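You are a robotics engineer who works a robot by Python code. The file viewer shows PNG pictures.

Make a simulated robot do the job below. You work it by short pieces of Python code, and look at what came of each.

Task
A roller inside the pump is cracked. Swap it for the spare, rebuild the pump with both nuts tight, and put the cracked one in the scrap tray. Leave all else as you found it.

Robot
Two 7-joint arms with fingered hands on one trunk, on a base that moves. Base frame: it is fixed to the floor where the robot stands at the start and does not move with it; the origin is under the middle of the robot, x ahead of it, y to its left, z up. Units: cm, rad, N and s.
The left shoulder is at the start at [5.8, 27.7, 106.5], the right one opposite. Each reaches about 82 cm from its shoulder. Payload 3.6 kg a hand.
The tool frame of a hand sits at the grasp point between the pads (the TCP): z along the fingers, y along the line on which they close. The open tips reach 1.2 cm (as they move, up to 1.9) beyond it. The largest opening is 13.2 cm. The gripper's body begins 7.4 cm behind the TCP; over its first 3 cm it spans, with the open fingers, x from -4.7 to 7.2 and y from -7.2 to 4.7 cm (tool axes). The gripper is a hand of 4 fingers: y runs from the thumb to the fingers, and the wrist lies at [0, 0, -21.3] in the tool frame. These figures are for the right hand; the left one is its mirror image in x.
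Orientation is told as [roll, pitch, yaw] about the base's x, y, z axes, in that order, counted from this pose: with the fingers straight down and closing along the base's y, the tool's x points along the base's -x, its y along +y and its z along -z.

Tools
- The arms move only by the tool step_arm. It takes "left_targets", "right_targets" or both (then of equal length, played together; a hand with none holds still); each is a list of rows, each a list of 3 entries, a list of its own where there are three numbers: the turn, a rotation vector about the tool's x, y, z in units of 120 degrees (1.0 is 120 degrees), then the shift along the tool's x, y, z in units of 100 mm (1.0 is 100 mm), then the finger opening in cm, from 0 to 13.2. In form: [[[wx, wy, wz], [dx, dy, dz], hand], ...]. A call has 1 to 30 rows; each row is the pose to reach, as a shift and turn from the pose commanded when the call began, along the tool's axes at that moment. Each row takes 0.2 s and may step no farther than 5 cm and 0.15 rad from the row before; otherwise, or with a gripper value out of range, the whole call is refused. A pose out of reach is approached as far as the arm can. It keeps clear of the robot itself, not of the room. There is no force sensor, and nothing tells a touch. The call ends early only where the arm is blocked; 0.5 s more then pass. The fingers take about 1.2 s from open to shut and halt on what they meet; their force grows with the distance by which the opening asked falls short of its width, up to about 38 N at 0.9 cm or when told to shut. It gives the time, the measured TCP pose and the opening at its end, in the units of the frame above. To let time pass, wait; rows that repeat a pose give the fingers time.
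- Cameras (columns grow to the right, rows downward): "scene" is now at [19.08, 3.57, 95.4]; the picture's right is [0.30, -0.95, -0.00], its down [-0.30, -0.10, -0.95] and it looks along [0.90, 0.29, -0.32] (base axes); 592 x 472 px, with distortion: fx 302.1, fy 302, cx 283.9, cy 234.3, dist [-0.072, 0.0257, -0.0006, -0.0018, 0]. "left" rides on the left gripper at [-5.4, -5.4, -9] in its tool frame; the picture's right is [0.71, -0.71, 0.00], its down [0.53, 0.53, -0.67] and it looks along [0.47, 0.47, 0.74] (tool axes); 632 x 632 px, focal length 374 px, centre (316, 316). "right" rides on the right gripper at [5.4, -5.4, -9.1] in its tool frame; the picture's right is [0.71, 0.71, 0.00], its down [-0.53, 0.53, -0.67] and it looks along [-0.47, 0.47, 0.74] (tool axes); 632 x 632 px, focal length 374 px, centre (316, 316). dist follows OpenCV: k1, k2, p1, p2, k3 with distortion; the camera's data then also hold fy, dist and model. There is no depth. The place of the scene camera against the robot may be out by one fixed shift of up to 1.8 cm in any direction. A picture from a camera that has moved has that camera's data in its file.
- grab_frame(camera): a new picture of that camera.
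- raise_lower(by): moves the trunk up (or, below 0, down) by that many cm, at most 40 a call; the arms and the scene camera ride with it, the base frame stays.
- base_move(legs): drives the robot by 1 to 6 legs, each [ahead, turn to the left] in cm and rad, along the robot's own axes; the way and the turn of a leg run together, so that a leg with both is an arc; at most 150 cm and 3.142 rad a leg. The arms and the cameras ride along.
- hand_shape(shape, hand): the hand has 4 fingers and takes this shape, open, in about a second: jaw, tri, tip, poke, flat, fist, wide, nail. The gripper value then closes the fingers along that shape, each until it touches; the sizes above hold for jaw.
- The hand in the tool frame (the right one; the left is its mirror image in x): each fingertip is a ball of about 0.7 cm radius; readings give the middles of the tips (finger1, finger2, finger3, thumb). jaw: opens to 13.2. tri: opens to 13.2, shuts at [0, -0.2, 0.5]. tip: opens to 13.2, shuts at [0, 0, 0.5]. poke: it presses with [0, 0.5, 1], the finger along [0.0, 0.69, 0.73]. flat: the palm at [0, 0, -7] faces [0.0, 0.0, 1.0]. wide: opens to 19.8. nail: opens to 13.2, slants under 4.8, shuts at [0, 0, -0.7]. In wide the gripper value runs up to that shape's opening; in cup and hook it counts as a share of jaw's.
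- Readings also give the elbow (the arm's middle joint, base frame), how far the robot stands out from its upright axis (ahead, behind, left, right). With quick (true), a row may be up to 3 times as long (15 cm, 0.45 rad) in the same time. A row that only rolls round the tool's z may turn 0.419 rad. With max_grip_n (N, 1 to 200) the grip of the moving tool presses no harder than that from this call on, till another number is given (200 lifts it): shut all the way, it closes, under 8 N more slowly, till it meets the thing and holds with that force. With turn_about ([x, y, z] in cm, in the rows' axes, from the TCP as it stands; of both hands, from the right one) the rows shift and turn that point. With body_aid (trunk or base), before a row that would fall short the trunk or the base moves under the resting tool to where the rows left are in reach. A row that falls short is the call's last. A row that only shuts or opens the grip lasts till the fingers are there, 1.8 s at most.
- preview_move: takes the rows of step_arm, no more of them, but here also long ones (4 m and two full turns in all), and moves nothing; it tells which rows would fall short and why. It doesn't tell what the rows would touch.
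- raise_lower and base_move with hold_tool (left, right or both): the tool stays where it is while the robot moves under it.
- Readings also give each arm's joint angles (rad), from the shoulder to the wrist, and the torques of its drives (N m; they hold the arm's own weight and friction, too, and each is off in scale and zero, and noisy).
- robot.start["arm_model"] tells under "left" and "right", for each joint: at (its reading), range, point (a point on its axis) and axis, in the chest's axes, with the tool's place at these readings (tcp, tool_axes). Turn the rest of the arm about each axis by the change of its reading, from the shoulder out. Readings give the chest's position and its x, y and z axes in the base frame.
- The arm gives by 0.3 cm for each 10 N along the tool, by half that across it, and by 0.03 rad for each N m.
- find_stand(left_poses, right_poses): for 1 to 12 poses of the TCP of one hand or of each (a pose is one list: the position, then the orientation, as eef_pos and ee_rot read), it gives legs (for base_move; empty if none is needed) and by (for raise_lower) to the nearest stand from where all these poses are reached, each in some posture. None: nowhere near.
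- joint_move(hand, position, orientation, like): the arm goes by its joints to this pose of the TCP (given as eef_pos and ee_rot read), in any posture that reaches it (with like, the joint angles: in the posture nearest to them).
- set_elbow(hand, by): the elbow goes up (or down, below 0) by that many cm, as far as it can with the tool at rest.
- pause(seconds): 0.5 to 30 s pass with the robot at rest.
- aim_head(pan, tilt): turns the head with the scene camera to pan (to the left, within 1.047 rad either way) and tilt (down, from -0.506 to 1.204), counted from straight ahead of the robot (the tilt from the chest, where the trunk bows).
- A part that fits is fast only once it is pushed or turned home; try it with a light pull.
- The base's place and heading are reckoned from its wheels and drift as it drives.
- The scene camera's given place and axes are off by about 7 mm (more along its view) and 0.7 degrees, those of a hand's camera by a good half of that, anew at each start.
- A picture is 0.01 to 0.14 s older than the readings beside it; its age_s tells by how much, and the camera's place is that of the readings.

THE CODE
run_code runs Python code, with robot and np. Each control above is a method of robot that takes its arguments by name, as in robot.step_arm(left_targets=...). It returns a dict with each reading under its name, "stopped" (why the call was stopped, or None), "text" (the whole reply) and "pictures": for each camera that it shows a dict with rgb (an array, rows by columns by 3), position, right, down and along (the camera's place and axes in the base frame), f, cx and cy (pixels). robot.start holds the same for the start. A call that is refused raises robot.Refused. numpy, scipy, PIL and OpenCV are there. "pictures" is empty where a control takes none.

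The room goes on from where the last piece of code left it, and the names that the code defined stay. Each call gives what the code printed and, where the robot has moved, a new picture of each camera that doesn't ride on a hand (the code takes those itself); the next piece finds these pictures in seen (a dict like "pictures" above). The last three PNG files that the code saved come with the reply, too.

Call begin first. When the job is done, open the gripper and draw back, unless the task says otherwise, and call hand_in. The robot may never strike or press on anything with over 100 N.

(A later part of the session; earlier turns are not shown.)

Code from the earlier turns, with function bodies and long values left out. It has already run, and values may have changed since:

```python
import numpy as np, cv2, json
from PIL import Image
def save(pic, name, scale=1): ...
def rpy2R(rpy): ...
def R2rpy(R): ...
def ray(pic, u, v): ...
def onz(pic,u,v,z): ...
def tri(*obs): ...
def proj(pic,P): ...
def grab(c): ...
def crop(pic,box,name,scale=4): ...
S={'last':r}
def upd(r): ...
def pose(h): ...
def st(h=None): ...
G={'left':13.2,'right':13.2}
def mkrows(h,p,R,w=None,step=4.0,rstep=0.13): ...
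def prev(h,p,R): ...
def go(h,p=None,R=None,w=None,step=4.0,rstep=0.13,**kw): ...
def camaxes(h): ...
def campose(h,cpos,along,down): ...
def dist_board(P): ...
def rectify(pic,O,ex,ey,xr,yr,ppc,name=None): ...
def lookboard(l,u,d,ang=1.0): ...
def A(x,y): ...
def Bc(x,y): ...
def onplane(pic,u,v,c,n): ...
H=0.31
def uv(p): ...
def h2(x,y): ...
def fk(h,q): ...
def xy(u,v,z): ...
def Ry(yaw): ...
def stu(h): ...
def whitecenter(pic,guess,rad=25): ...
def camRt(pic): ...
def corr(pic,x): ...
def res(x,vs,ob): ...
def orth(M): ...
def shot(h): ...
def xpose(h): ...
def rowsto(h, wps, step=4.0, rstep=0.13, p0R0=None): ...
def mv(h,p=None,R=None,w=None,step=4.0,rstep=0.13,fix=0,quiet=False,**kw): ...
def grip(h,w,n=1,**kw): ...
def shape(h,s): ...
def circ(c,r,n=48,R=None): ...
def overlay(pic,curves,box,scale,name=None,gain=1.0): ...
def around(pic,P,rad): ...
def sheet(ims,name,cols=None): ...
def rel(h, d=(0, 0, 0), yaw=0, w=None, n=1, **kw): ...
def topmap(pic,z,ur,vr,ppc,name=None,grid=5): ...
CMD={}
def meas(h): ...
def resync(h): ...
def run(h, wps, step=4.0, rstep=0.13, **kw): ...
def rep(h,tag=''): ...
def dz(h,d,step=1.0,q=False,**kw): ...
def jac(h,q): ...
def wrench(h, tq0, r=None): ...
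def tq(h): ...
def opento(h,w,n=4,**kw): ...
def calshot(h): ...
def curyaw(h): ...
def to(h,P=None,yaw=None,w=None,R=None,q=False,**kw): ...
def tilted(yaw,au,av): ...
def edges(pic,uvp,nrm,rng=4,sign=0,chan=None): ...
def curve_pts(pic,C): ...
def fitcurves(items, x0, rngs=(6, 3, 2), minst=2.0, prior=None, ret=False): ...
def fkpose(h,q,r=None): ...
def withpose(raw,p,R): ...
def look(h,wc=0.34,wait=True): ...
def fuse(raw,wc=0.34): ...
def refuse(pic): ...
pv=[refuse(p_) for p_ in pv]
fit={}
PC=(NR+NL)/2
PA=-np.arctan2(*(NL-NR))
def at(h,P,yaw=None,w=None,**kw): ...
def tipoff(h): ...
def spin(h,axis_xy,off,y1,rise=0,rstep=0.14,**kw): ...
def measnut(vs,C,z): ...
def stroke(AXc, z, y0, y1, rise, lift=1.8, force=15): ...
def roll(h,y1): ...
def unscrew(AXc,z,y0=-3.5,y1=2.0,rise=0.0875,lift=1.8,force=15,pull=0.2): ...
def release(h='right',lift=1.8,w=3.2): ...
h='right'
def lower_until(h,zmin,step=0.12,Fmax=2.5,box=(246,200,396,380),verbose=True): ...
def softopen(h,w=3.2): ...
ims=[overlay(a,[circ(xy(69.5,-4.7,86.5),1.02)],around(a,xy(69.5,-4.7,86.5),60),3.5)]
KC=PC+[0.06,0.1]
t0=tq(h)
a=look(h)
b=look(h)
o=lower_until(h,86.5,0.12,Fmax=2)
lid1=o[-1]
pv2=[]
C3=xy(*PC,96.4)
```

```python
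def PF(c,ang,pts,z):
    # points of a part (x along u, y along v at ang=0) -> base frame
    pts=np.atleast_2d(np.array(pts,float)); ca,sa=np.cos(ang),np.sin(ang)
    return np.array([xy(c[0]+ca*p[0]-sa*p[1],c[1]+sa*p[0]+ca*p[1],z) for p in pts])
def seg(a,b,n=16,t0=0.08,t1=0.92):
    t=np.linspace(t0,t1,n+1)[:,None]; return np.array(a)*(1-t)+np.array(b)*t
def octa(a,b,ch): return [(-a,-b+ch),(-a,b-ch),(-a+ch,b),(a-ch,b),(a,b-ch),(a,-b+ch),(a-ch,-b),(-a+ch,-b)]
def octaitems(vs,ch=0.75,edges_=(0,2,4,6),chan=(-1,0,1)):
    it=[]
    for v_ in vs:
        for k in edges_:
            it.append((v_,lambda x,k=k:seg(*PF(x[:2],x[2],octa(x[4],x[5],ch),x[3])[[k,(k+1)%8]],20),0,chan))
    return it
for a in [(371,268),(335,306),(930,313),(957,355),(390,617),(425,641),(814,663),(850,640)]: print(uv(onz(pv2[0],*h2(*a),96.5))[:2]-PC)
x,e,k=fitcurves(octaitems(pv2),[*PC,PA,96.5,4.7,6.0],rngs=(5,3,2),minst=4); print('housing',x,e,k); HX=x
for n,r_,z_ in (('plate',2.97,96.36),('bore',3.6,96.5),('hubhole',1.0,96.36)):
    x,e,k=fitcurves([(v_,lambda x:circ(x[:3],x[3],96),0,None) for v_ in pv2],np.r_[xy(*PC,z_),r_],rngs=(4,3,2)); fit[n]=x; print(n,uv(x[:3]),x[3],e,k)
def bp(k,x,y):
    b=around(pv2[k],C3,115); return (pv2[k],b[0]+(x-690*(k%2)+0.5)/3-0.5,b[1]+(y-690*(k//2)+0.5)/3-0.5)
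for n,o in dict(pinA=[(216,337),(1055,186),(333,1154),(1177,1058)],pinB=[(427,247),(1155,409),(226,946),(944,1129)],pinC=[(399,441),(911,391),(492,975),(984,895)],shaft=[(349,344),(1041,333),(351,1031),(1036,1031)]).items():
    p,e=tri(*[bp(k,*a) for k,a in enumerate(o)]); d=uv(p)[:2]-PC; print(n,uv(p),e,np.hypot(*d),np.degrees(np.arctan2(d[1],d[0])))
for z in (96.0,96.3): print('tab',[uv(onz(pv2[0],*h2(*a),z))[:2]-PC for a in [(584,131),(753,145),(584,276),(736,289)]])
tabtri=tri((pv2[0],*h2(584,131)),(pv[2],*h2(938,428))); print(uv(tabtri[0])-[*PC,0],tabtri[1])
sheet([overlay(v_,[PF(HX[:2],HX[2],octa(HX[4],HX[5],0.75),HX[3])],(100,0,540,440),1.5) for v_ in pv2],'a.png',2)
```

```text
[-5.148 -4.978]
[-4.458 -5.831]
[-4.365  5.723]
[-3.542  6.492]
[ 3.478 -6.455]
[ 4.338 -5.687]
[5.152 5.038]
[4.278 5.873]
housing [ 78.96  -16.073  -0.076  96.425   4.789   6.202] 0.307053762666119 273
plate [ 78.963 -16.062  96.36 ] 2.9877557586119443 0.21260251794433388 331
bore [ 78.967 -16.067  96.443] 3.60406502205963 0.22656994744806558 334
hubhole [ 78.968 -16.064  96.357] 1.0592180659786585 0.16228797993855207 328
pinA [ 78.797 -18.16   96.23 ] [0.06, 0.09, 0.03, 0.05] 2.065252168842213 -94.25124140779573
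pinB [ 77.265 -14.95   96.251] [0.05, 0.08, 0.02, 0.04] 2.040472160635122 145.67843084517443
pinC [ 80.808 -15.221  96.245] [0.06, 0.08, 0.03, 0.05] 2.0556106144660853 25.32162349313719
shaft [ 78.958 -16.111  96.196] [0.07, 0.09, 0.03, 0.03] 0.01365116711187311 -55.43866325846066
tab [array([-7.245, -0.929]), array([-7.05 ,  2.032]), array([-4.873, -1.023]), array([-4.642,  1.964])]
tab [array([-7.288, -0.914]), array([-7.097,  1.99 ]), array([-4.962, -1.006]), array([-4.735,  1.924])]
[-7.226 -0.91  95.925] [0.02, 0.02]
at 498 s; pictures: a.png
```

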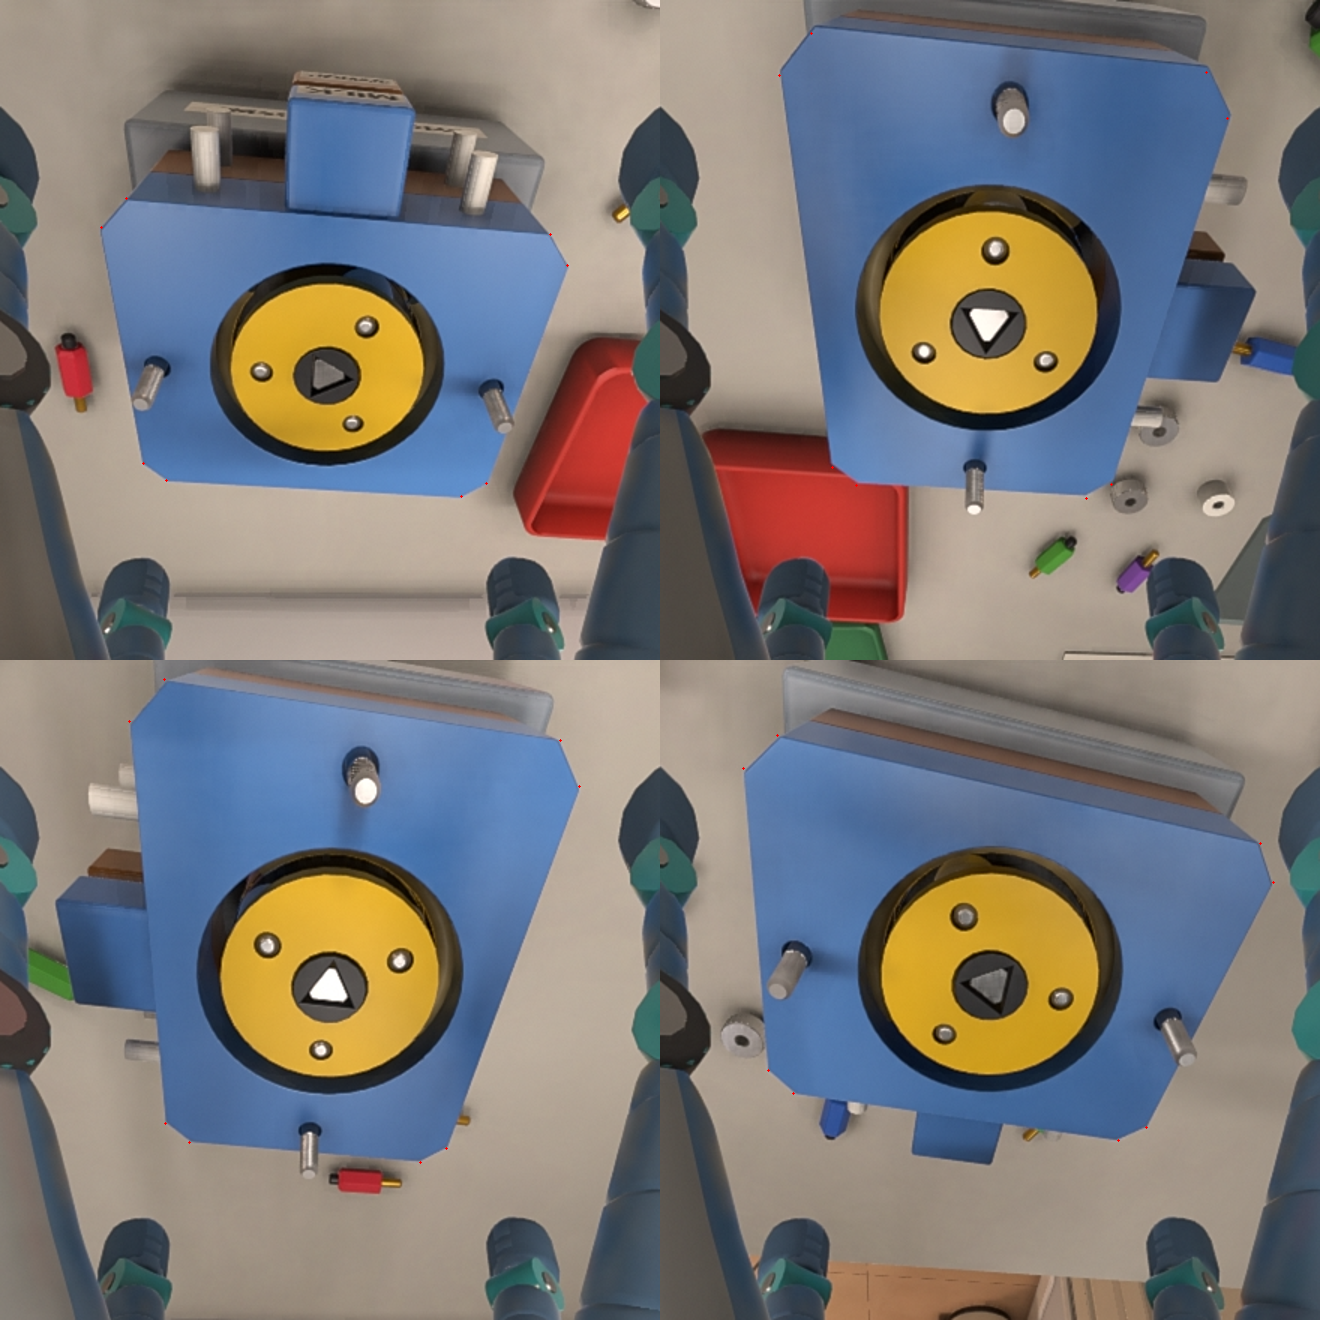

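```python
PC=np.array([78.96,-16.08]); PA=-0.077; YH=H+PA
HC=PC+np.array([np.cos(PA),np.sin(PA)])*-1.2
to(h,[*(HC+[0.06,0.1]),103],curyaw(h),q=True); roll(h,YH)
r=upd(robot.hand_shape(shape='wide',hand=h)); G[h]=19.8; print(r['right_width'],r['right_fingertips'])
for w in (15,13.2,12):
    opento(h,w,6)
opento(h,14.6,6)
rep(h); save(look(h),'a.png',1.5)
s=grab('scene'); crop(s,(200,60,360,250),'b.png',6)
```

```text
19.39 [[10.44, -0.03, -1.75], [-0.1, 10.24, -1.5], [-10.27, -0.01, -1.5], [-0.06, -10.21, -1.73]]
width 14.88 tips [[8.22, -0.04, 0.01], [-0.05, 8.2, -0.05], [-8.23, 0.04, 0.0], [0.05, -8.21, 0.05]]
width 13.19 tips [[7.21, -0.15, 0.64], [-0.01, 7.31, 0.56], [-7.33, -0.02, 0.64], [0.04, -7.28, 0.52]]
width 11.83 tips [[6.67, 0.03, 0.43], [0.0, 6.71, 0.48], [-6.6, 0.0, 0.52], [0.04, -6.68, 0.46]]
width 14.52 tips [[7.89, 0.0, 0.04], [0.01, 7.89, 0.24], [-8.03, 0.0, 0.14], [0.01, -7.95, 0.1]]
 right cmd [ 77.82 -15.89 103.  ] err [-0.02 -0.02  0.07] rerr [-0.001  0.006 -0.004] w 14.52 q7 -0.97 elb [ 51. -28. 125.] tq [15.13, 6.34, 5.03, 0.39, 0.0, 0.0, -0.02]
at 512 s; pictures: scene, a.png, b.png
```

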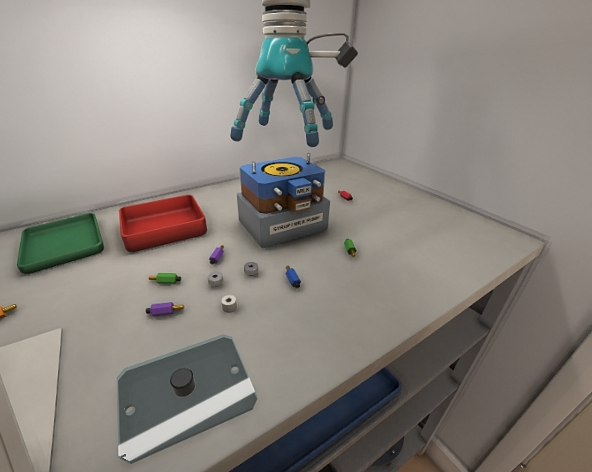

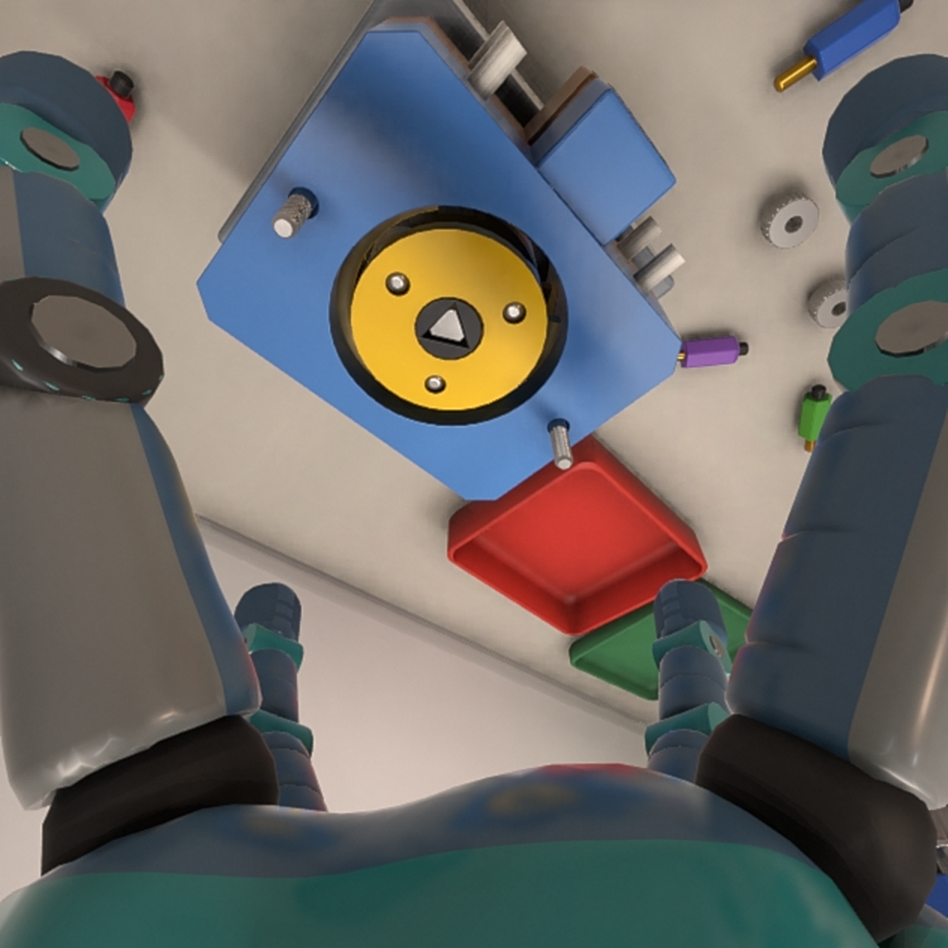

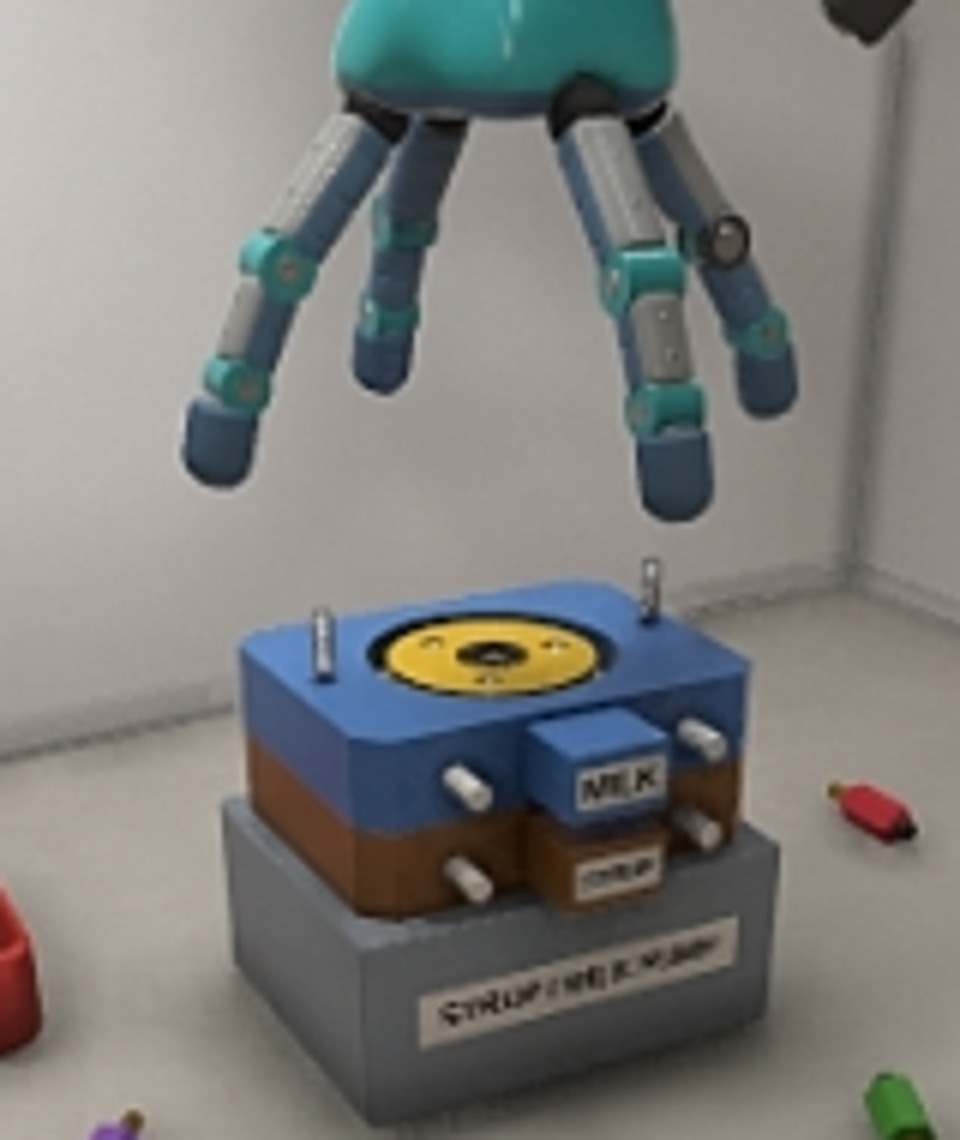

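```python
to(h,[*(HC+[0.05,0.08]),98.5],YH,q=True,step=1.5); to(h,[*(HC+[0.05,0.08]),95.7],YH,step=0.7); t0=tq(h)
run(h,[(None,None,13.6),(None,None,13.0),(None,None,12.4),(None,None,11.8),(None,None,11.2),(None,None,10.5)],max_grip_n=16); opento(h,10.5,5); print(wrench(h,t0))
blue0=look(h); BLUECMD=CMD[h]; rep(h)
for d in (0.2,0.2,0.2):
    dz(h,d); print(wrench(h,t0))
b=look(h)
save(blue0,'a.png',1.5); save(b,'b.png',1.5)
s=grab('scene'); crop(s,(210,110,350,250),'c.png',7)
```

```text
right cmd [ 77.81 -15.91  95.7 ] err [-0.06 -0.13  0.05] rerr [-0.     0.005 -0.002] w 14.52 q7 -0.993 elb [ 51. -27. 122.] tq [14.82, 6.93, 5.19, 0.61, -0.07, 0.06, 0.04]
width 12.56 tips [[6.43, -0.04, 0.81], [0.03, 6.5, 0.65], [-6.35, 0.03, 0.79], [0.02, -6.71, 0.65]]
[0.539 0.892 0.056]
 right cmd [ 77.81 -15.91  95.7 ] err [-0.07 -0.14  0.08] rerr [ 0.002  0.003 -0.003] w 12.56 q7 -0.993 elb [ 51. -27. 121.] tq [14.98, 6.49, 4.77, 0.22, -0.13, -0.19, 0.01]
 right cmd [ 77.81 -15.91  95.9 ] err [-0.08 -0.13 -0.12] rerr [ 0.001  0.005 -0.004] w 12.56 q7 -0.995 elb [ 51. -27. 121.] tq [16.75, 7.11, 5.85, 0.26, -0.06, -0.13, -0.02]
[ 0.564  0.342 -3.535]
 right cmd [ 77.81 -15.91  96.1 ] err [-0.08 -0.15 -0.  ] rerr [-0.001  0.005 -0.002] w 12.56 q7 -0.991 elb [ 51. -27. 121.] tq [15.51, 7.08, 5.71, 0.35, -0.03, -0.12, 0.06]
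[ 0.671  0.275 -1.89 ]
 right cmd [ 77.81 -15.91  96.3 ] err [-0.06 -0.14 -0.12] rerr [-0.     0.006 -0.005] w 12.56 q7 -0.993 elb [ 51. -27. 121.] tq [16.6, 7.41, 5.41, 0.32, -0.13, -0.01, -0.02]
[ 0.019  0.475 -2.677]
at 520 s; pictures: scene, a.png, b.png, c.png
```

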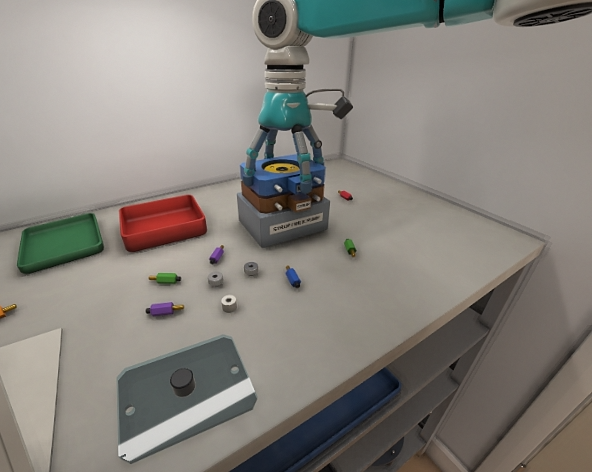

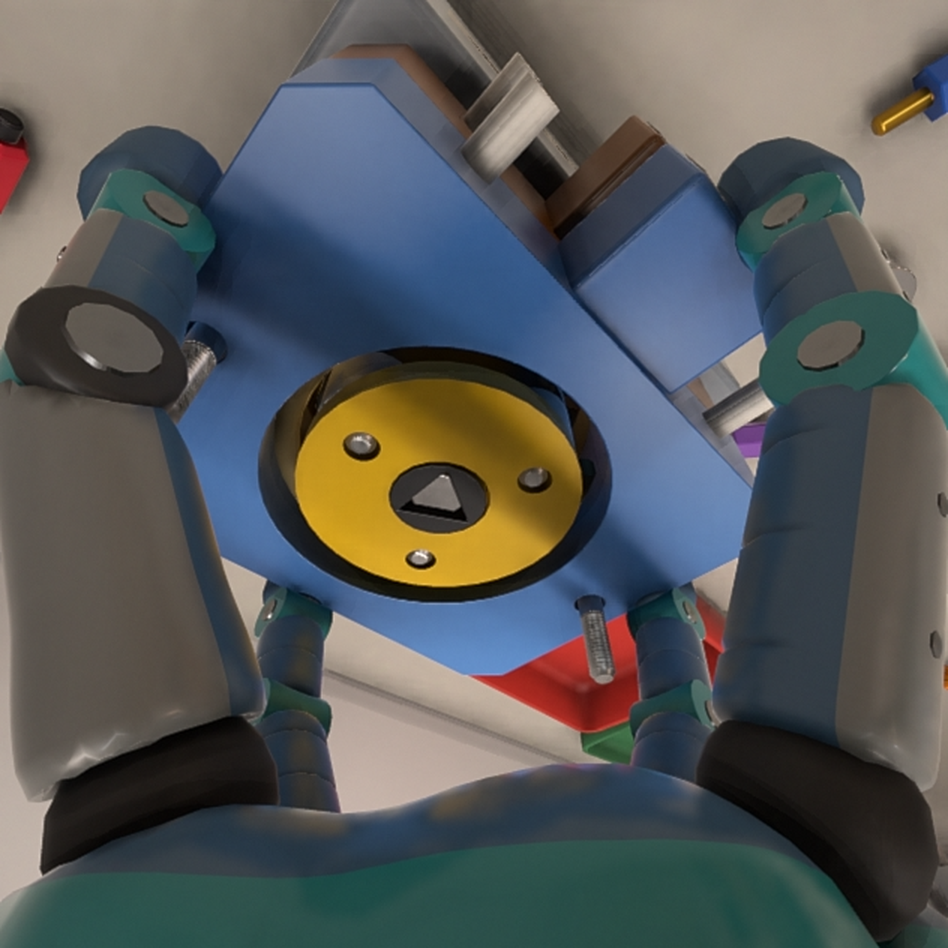

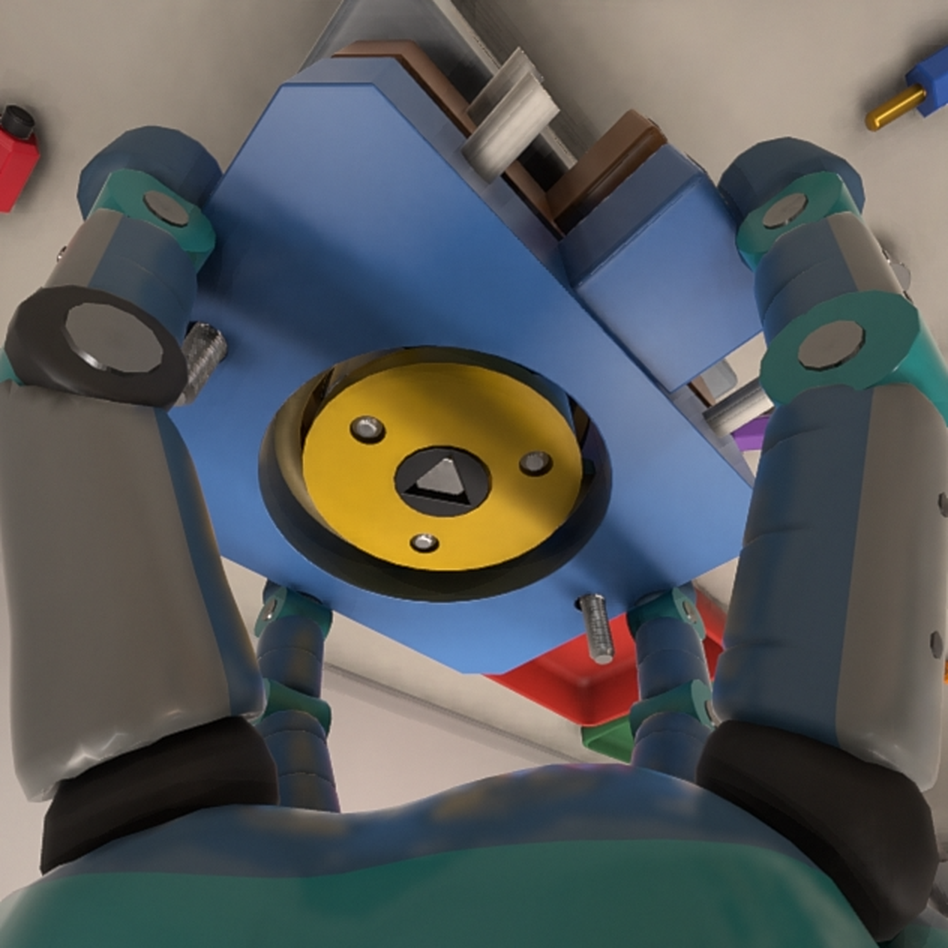

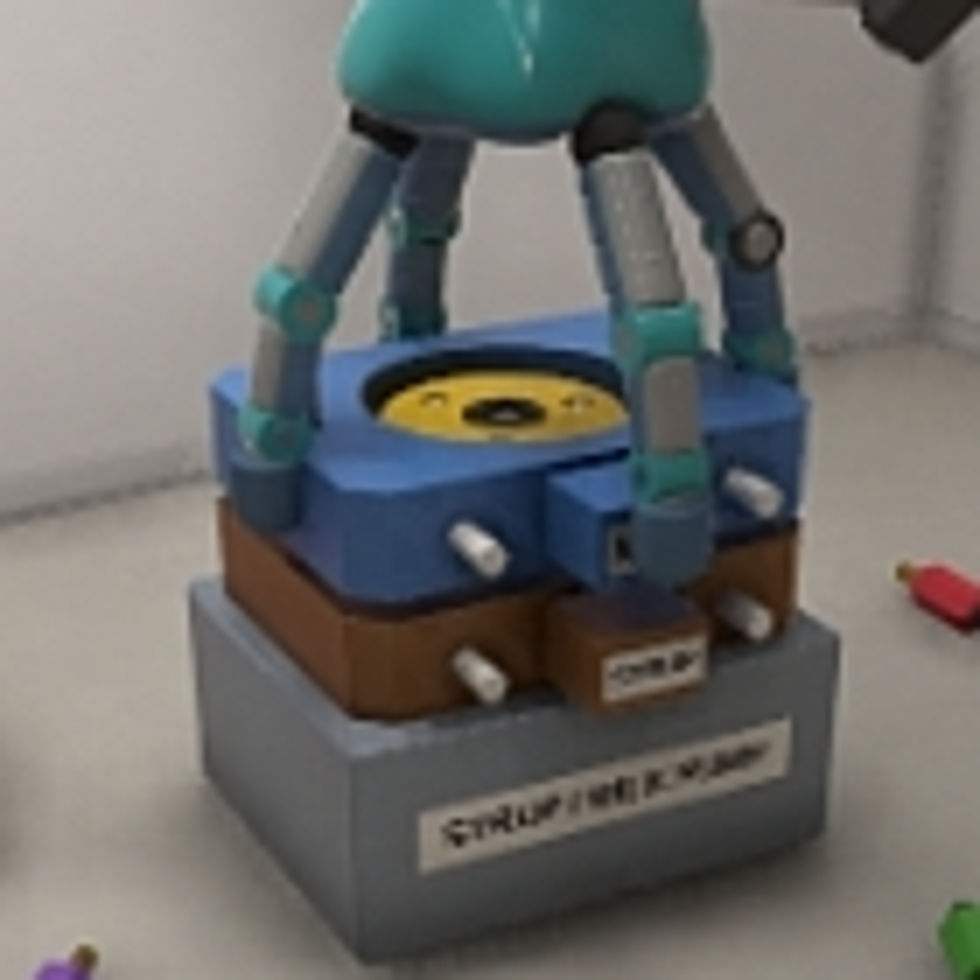

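```python
blueref=[]
for i in range(10):
    dz(h,0.55,step=0.28,q=True); a=look(h,wait=False); F=wrench(h,t0); blueref.append(a); print(round(CMD[h][0][2],2),np.round(uv(a['fp']-CMD[h][0]),2),np.round(F,1))
    if np.linalg.norm(F)>7: break
sheet([overlay(v_,[],(100,20,540,480),1.4) for v_ in (blueref[1],blueref[3],blueref[6],blueref[-1])],'a.png',2)
s=grab('scene'); crop(s,(210,90,350,230),'c.png',7)
```

```text
96.85 [-0.09 -0.11  0.12] [ 0.7  0.2 -3.2]
97.4 [-0.15 -0.07  0.05] [ 0.1 -0.5 -1.9]
97.95 [-0.09 -0.13  0.  ] [ 0.2 -0.1 -2.6]
98.5 [-0.03 -0.05  0.09] [-0.2  0.2 -3.5]
99.05 [-0.08 -0.15  0.13] [ 0.2  0.2 -2.2]
99.6 [-0.12 -0.14  0.07] [-0.   0.  -2.1]
100.15 [-0.12 -0.13  0.07] [ 0.2  0.  -2.3]
100.7 [-0.09 -0.14 -0.01] [ 0.3 -0.1 -2.4]
101.25 [-0.12 -0.17  0.05] [ 0.2 -0.2 -2.9]
101.8 [-0.08 -0.08  0.09] [ 0.3  0.2 -2.3]
at 529 s; pictures: scene, a.png, c.png
```

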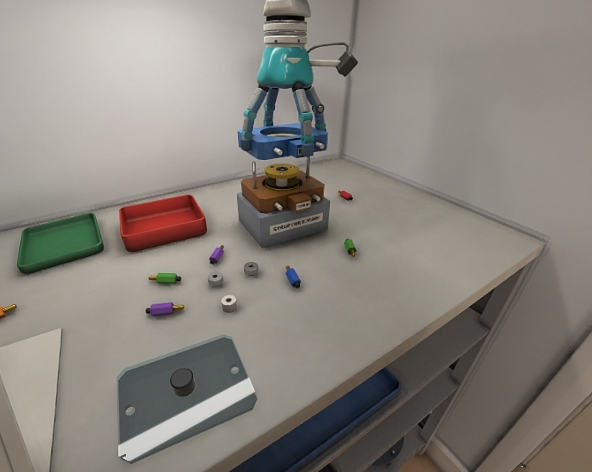

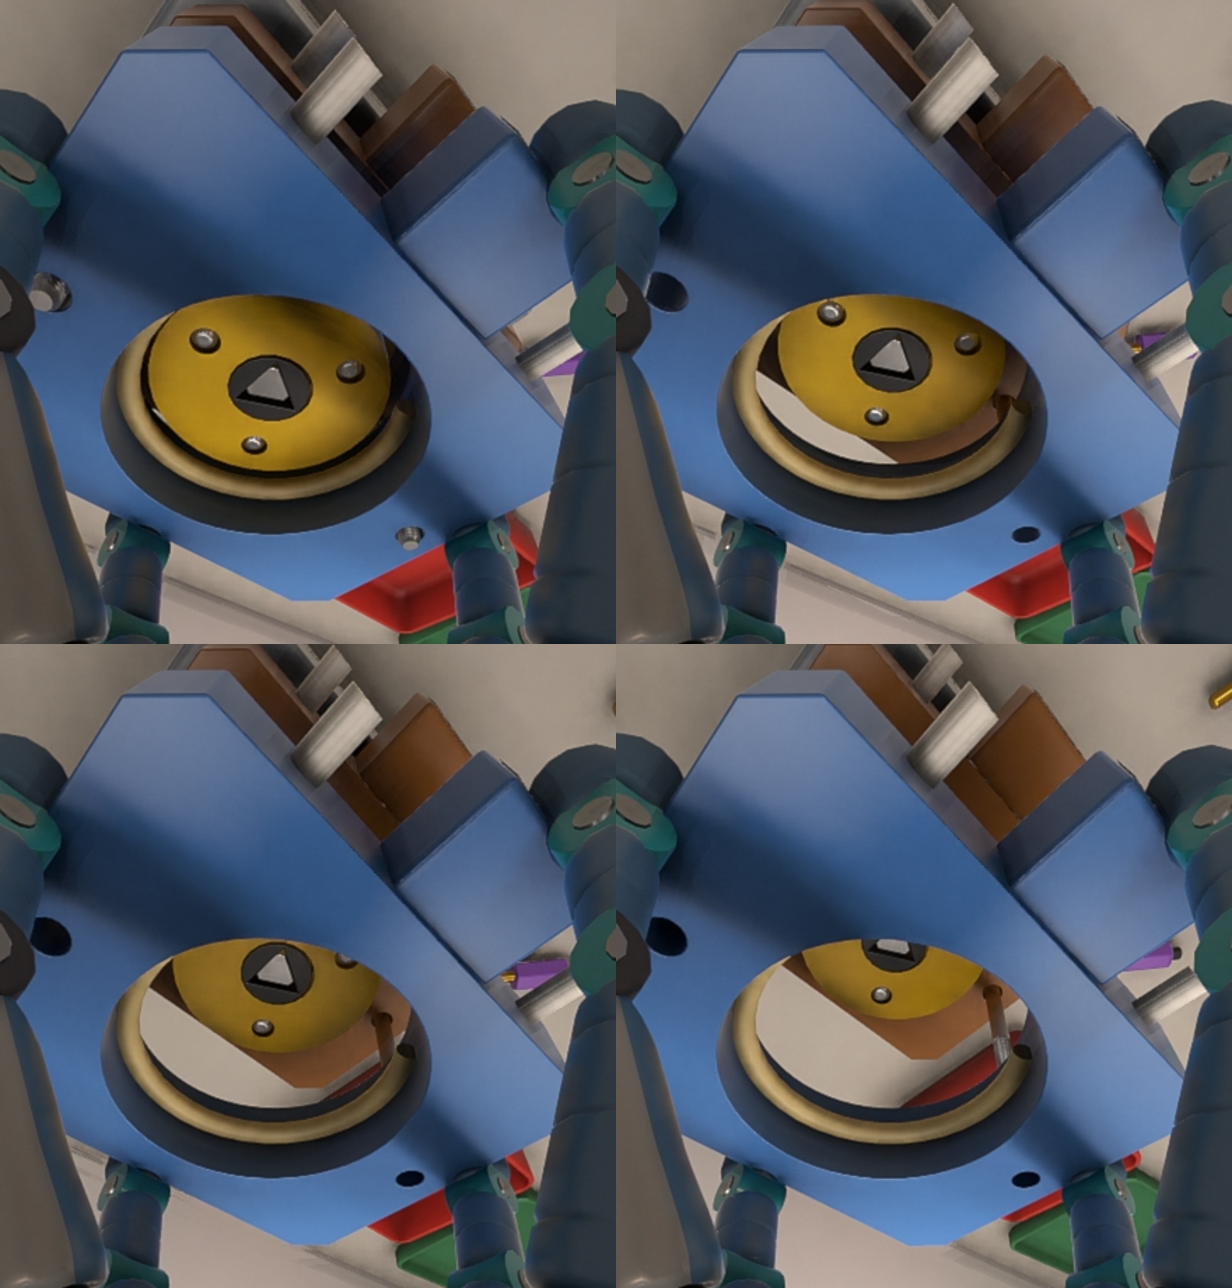

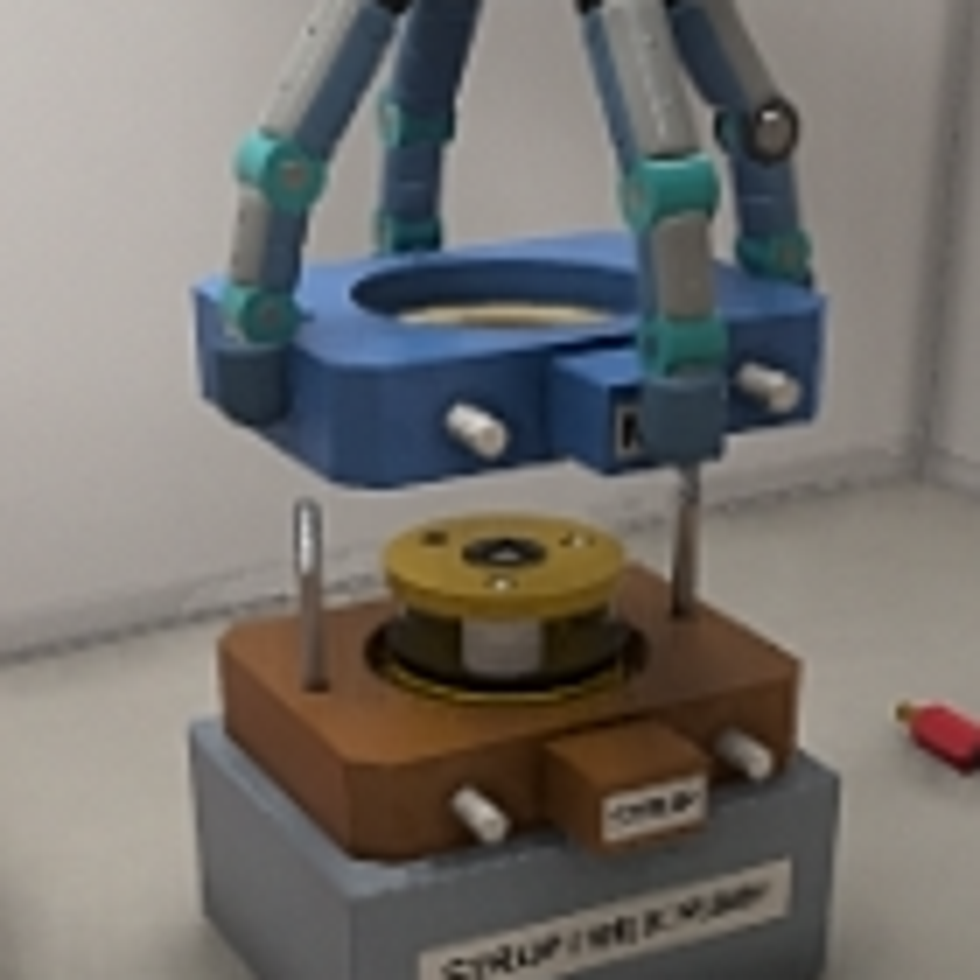

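```python
to(h,[72,-30,102],YH,step=2.5); to(h,[69.5,-37.5,99],YH,step=2.5); to(h,[69.5,-37.5,90],YH,step=2.5); to(h,[69.5,-37.5,87.5],YH,step=1)
o=lower_until(h,86.4,0.14,Fmax=3.0)
blue1=o[-1]; save(blue1,'a.png',1.5)
```

```text
right cmd [ 72. -30. 102.] err [-0.3  -0.06 -0.03] rerr [ 0.002  0.005 -0.003] w 12.45 q7 -1.173 elb [ 43. -36. 125.] tq [14.05, 7.88, 6.26, -0.11, -0.08, -0.05, 0.01]
 right cmd [ 69.5 -37.5  99. ] err [-0.22 -0.14  0.05] rerr [ 0.002  0.005 -0.004] w 12.45 q7 -1.368 elb [ 41. -38. 124.] tq [12.49, 10.28, 6.16, -0.23, -0.06, -0.12, 0.03]
 right cmd [ 69.5 -37.5  90. ] err [-0.07 -0.13  0.1 ] rerr [-0.     0.006 -0.005] w 12.45 q7 -1.412 elb [ 42. -37. 121.] tq [12.32, 10.98, 5.35, -0.37, 0.0, 0.11, -0.02]
 right cmd [ 69.5 -37.5  87.5] err [-0.19 -0.08 -0.07] rerr [ 0.002  0.005 -0.003] w 12.44 q7 -1.431 elb [ 42. -36. 119.] tq [12.68, 11.21, 5.01, -0.31, -0.02, -0.02, 0.05]
  z 87.36 err [-0.02 -0.1   0.  ] F [-0.1 -0.3  0.1] w 12.38
  z 87.22 err [-0.12 -0.08  0.02] F [0.1 0.1 0.1] w 12.42
  z 87.08 err [-0.11 -0.13  0.06] F [-0.4 -0.2  0.5] w 12.4
  z 86.94 err [-0.09 -0.07 -0.  ] F [ 0.3 -0.1  0.7] w 12.4
  z 86.8 err [-0.08 -0.13  0.07] F [0.7 0.1 3. ] w 12.39
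at 538 s; pictures: scene, a.png
```

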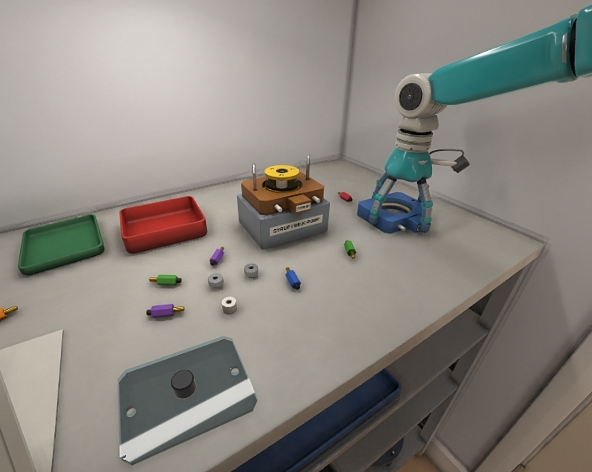

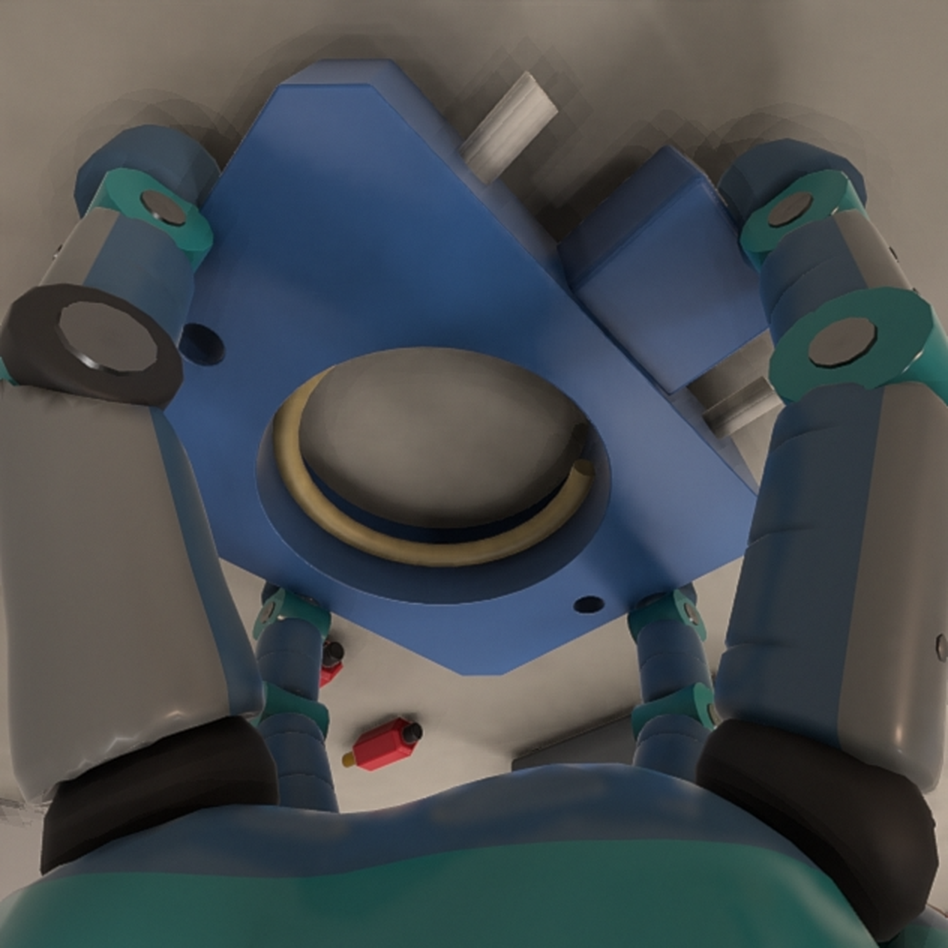

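```python
BLUEPARK=CMD[h]
run(h,[(None,None,12.4),(None,None,13.0),(None,None,13.6),(None,None,14.2),(None,None,14.6),(None,None,14.6)]); blue2=look(h)
dz(h,4,q=True,step=1.5); blue3=look(h); dz(h,10,q=True,step=3)
to(h,[70,-24,104],YH,q=True); shape(h,'jaw'); G[h]=13.2
def viewfrom(h,T,az,dist,z,**kw):
    # upright hand; camera on the side az (counter frame) of the target T, TCP dist cm from it
    P=np.array(T[:2])+dist*np.array([np.cos(az),np.sin(az)]); yaw=az+np.pi+H-np.pi/4
    while yaw>2.0: yaw-=2*np.pi
    while yaw<-3.6: yaw+=2*np.pi
    to(h,[*P,z],yaw,**kw); return look(h)
sv=[]
for az,dist in [(np.radians(-94),4),(np.radians(-154),5),(np.radians(146),5),(np.radians(86),4),(np.radians(20),1.5)]:
    sv.append(viewfrom(h,PC,az,dist,100.2))
C3=xy(*PC,95.3)
sheet([overlay(v_,[],around(v_,C3,105),2.8,gain=1.4) for v_ in sv],'a.png',3)
```

```text
right cmd [ 78.68 -20.07 100.2 ] err [-0.15  0.05  0.16] rerr [-0.001  0.    -0.001] w 13.14 q7 -1.892 elb [ 51. -29. 124.] tq [14.72, 7.22, 4.82, 0.44, -0.03, 0.04, 0.03]
 right cmd [ 74.47 -18.27 100.2 ] err [-0.03 -0.06  0.04] rerr [-0.003 -0.001 -0.006] w 13.14 q7 -0.661 elb [ 49. -31. 124.] tq [13.49, 6.86, 5.94, 0.45, -0.05, -0.02, -0.02]
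 right cmd [ 74.81 -13.28 100.2 ] err [ 0.02 -0.16  0.21] rerr [-0.     0.002 -0.004] w 13.14 q7 0.478 elb [ 51. -29. 123.] tq [13.69, 6.48, 5.72, 0.44, -0.05, 0.09, 0.0]
 right cmd [ 79.24 -12.09 100.2 ] err [ 0.02 -0.16  0.07] rerr [-0.001  0.005 -0.003] w 13.14 q7 1.388 elb [ 53. -24. 123.] tq [16.13, 6.08, 5.02, 0.22, -0.03, -0.04, 0.01]
 right cmd [ 80.37 -15.57 100.2 ] err [-0.12 -0.14  0.13] rerr [ 0.004  0.004 -0.006] w 13.14 q7 2.428 elb [ 53. -24. 123.] tq [15.24, 6.1, 4.7, 0.38, 0.0, -0.01, -0.03]
at 560 s; pictures: scene, a.png
```

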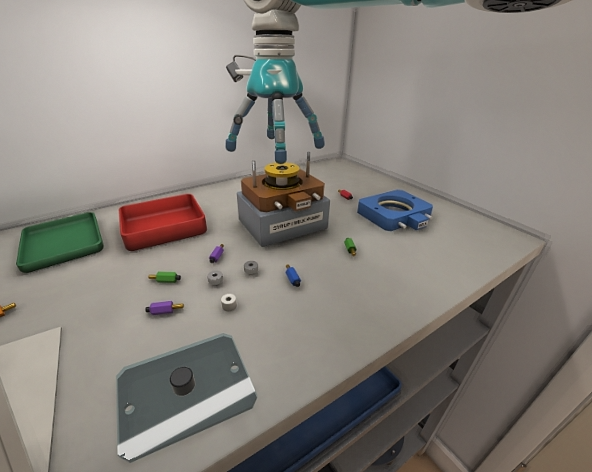

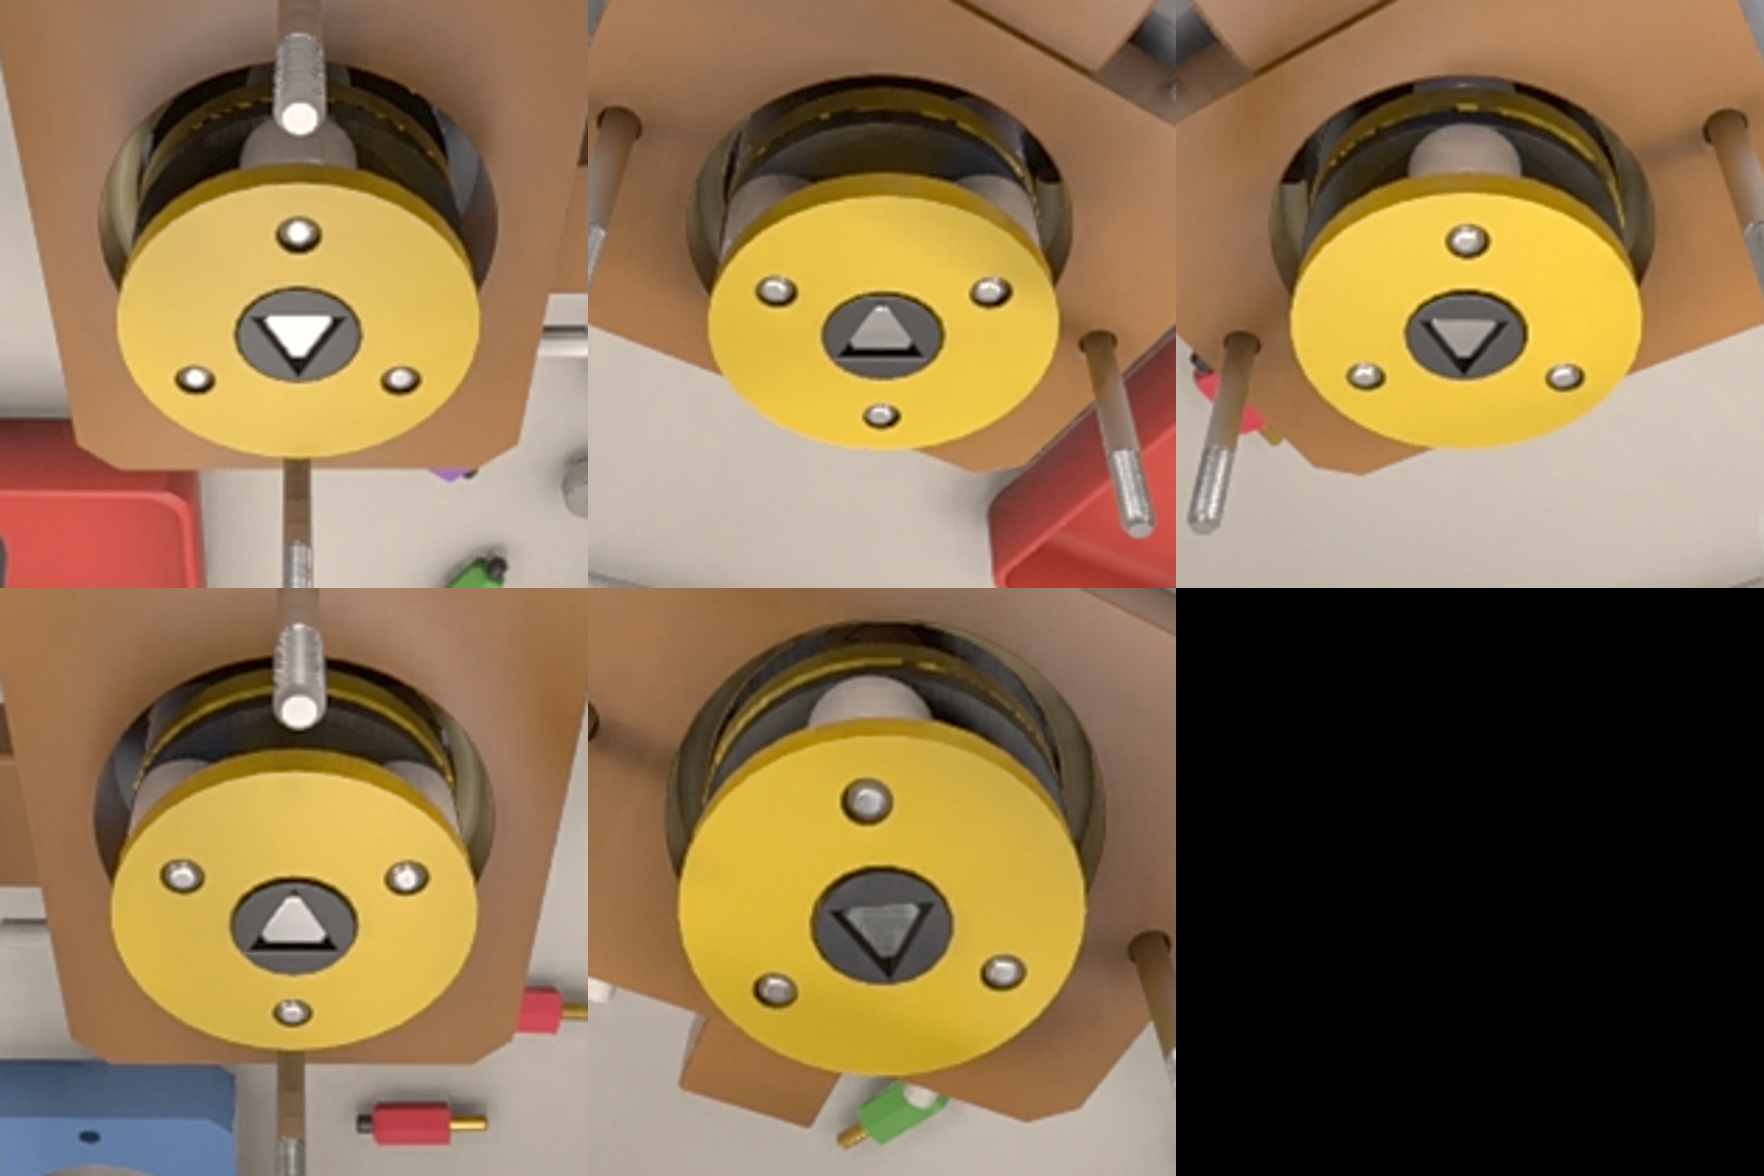

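```python
to(h,[76,-16,104],curyaw(h),q=True); roll(h,-0.55)
r=shape(h,'tri'); G[h]=13.2; print(r['right_fingertips'])
ims=[]
for w in (9,6.5,5.5,2):
    opento(h,w,8)
    if w in (6.5,2):
        ims.append(Image.fromarray(grab(h)['rgb']))
        s=grab('scene'); ims.append(Image.fromarray(s['rgb']).crop((210,40,368,198)).resize((632,632),Image.BICUBIC))
sheet(ims,'a.png',2)
```

```text
[[7.28, 0.06, 0.55], [-0.07, 7.34, 0.53], [-7.32, 0.0, 0.47], [0.07, -7.19, 0.49]]
width 8.97 tips [[5.24, -0.03, 0.51], [-0.02, 5.1, 0.5], [-5.08, -0.01, 0.48], [0.0, -5.06, 0.66]]
width 6.51 tips [[3.87, 0.03, 0.49], [-0.05, 3.91, 0.53], [-3.97, -0.02, 0.47], [0.03, -3.82, 0.5]]
width 5.48 tips [[3.36, 0.03, 0.56], [0.03, 3.36, 0.5], [-3.4, -0.01, 0.47], [-0.06, -3.41, 0.57]]
width 2.0 tips [[1.63, 0.02, 0.48], [0.02, 1.66, 0.46], [-1.68, -0.05, 0.59], [0.05, -1.72, 0.66]]
at 573 s; pictures: scene, a.png
```

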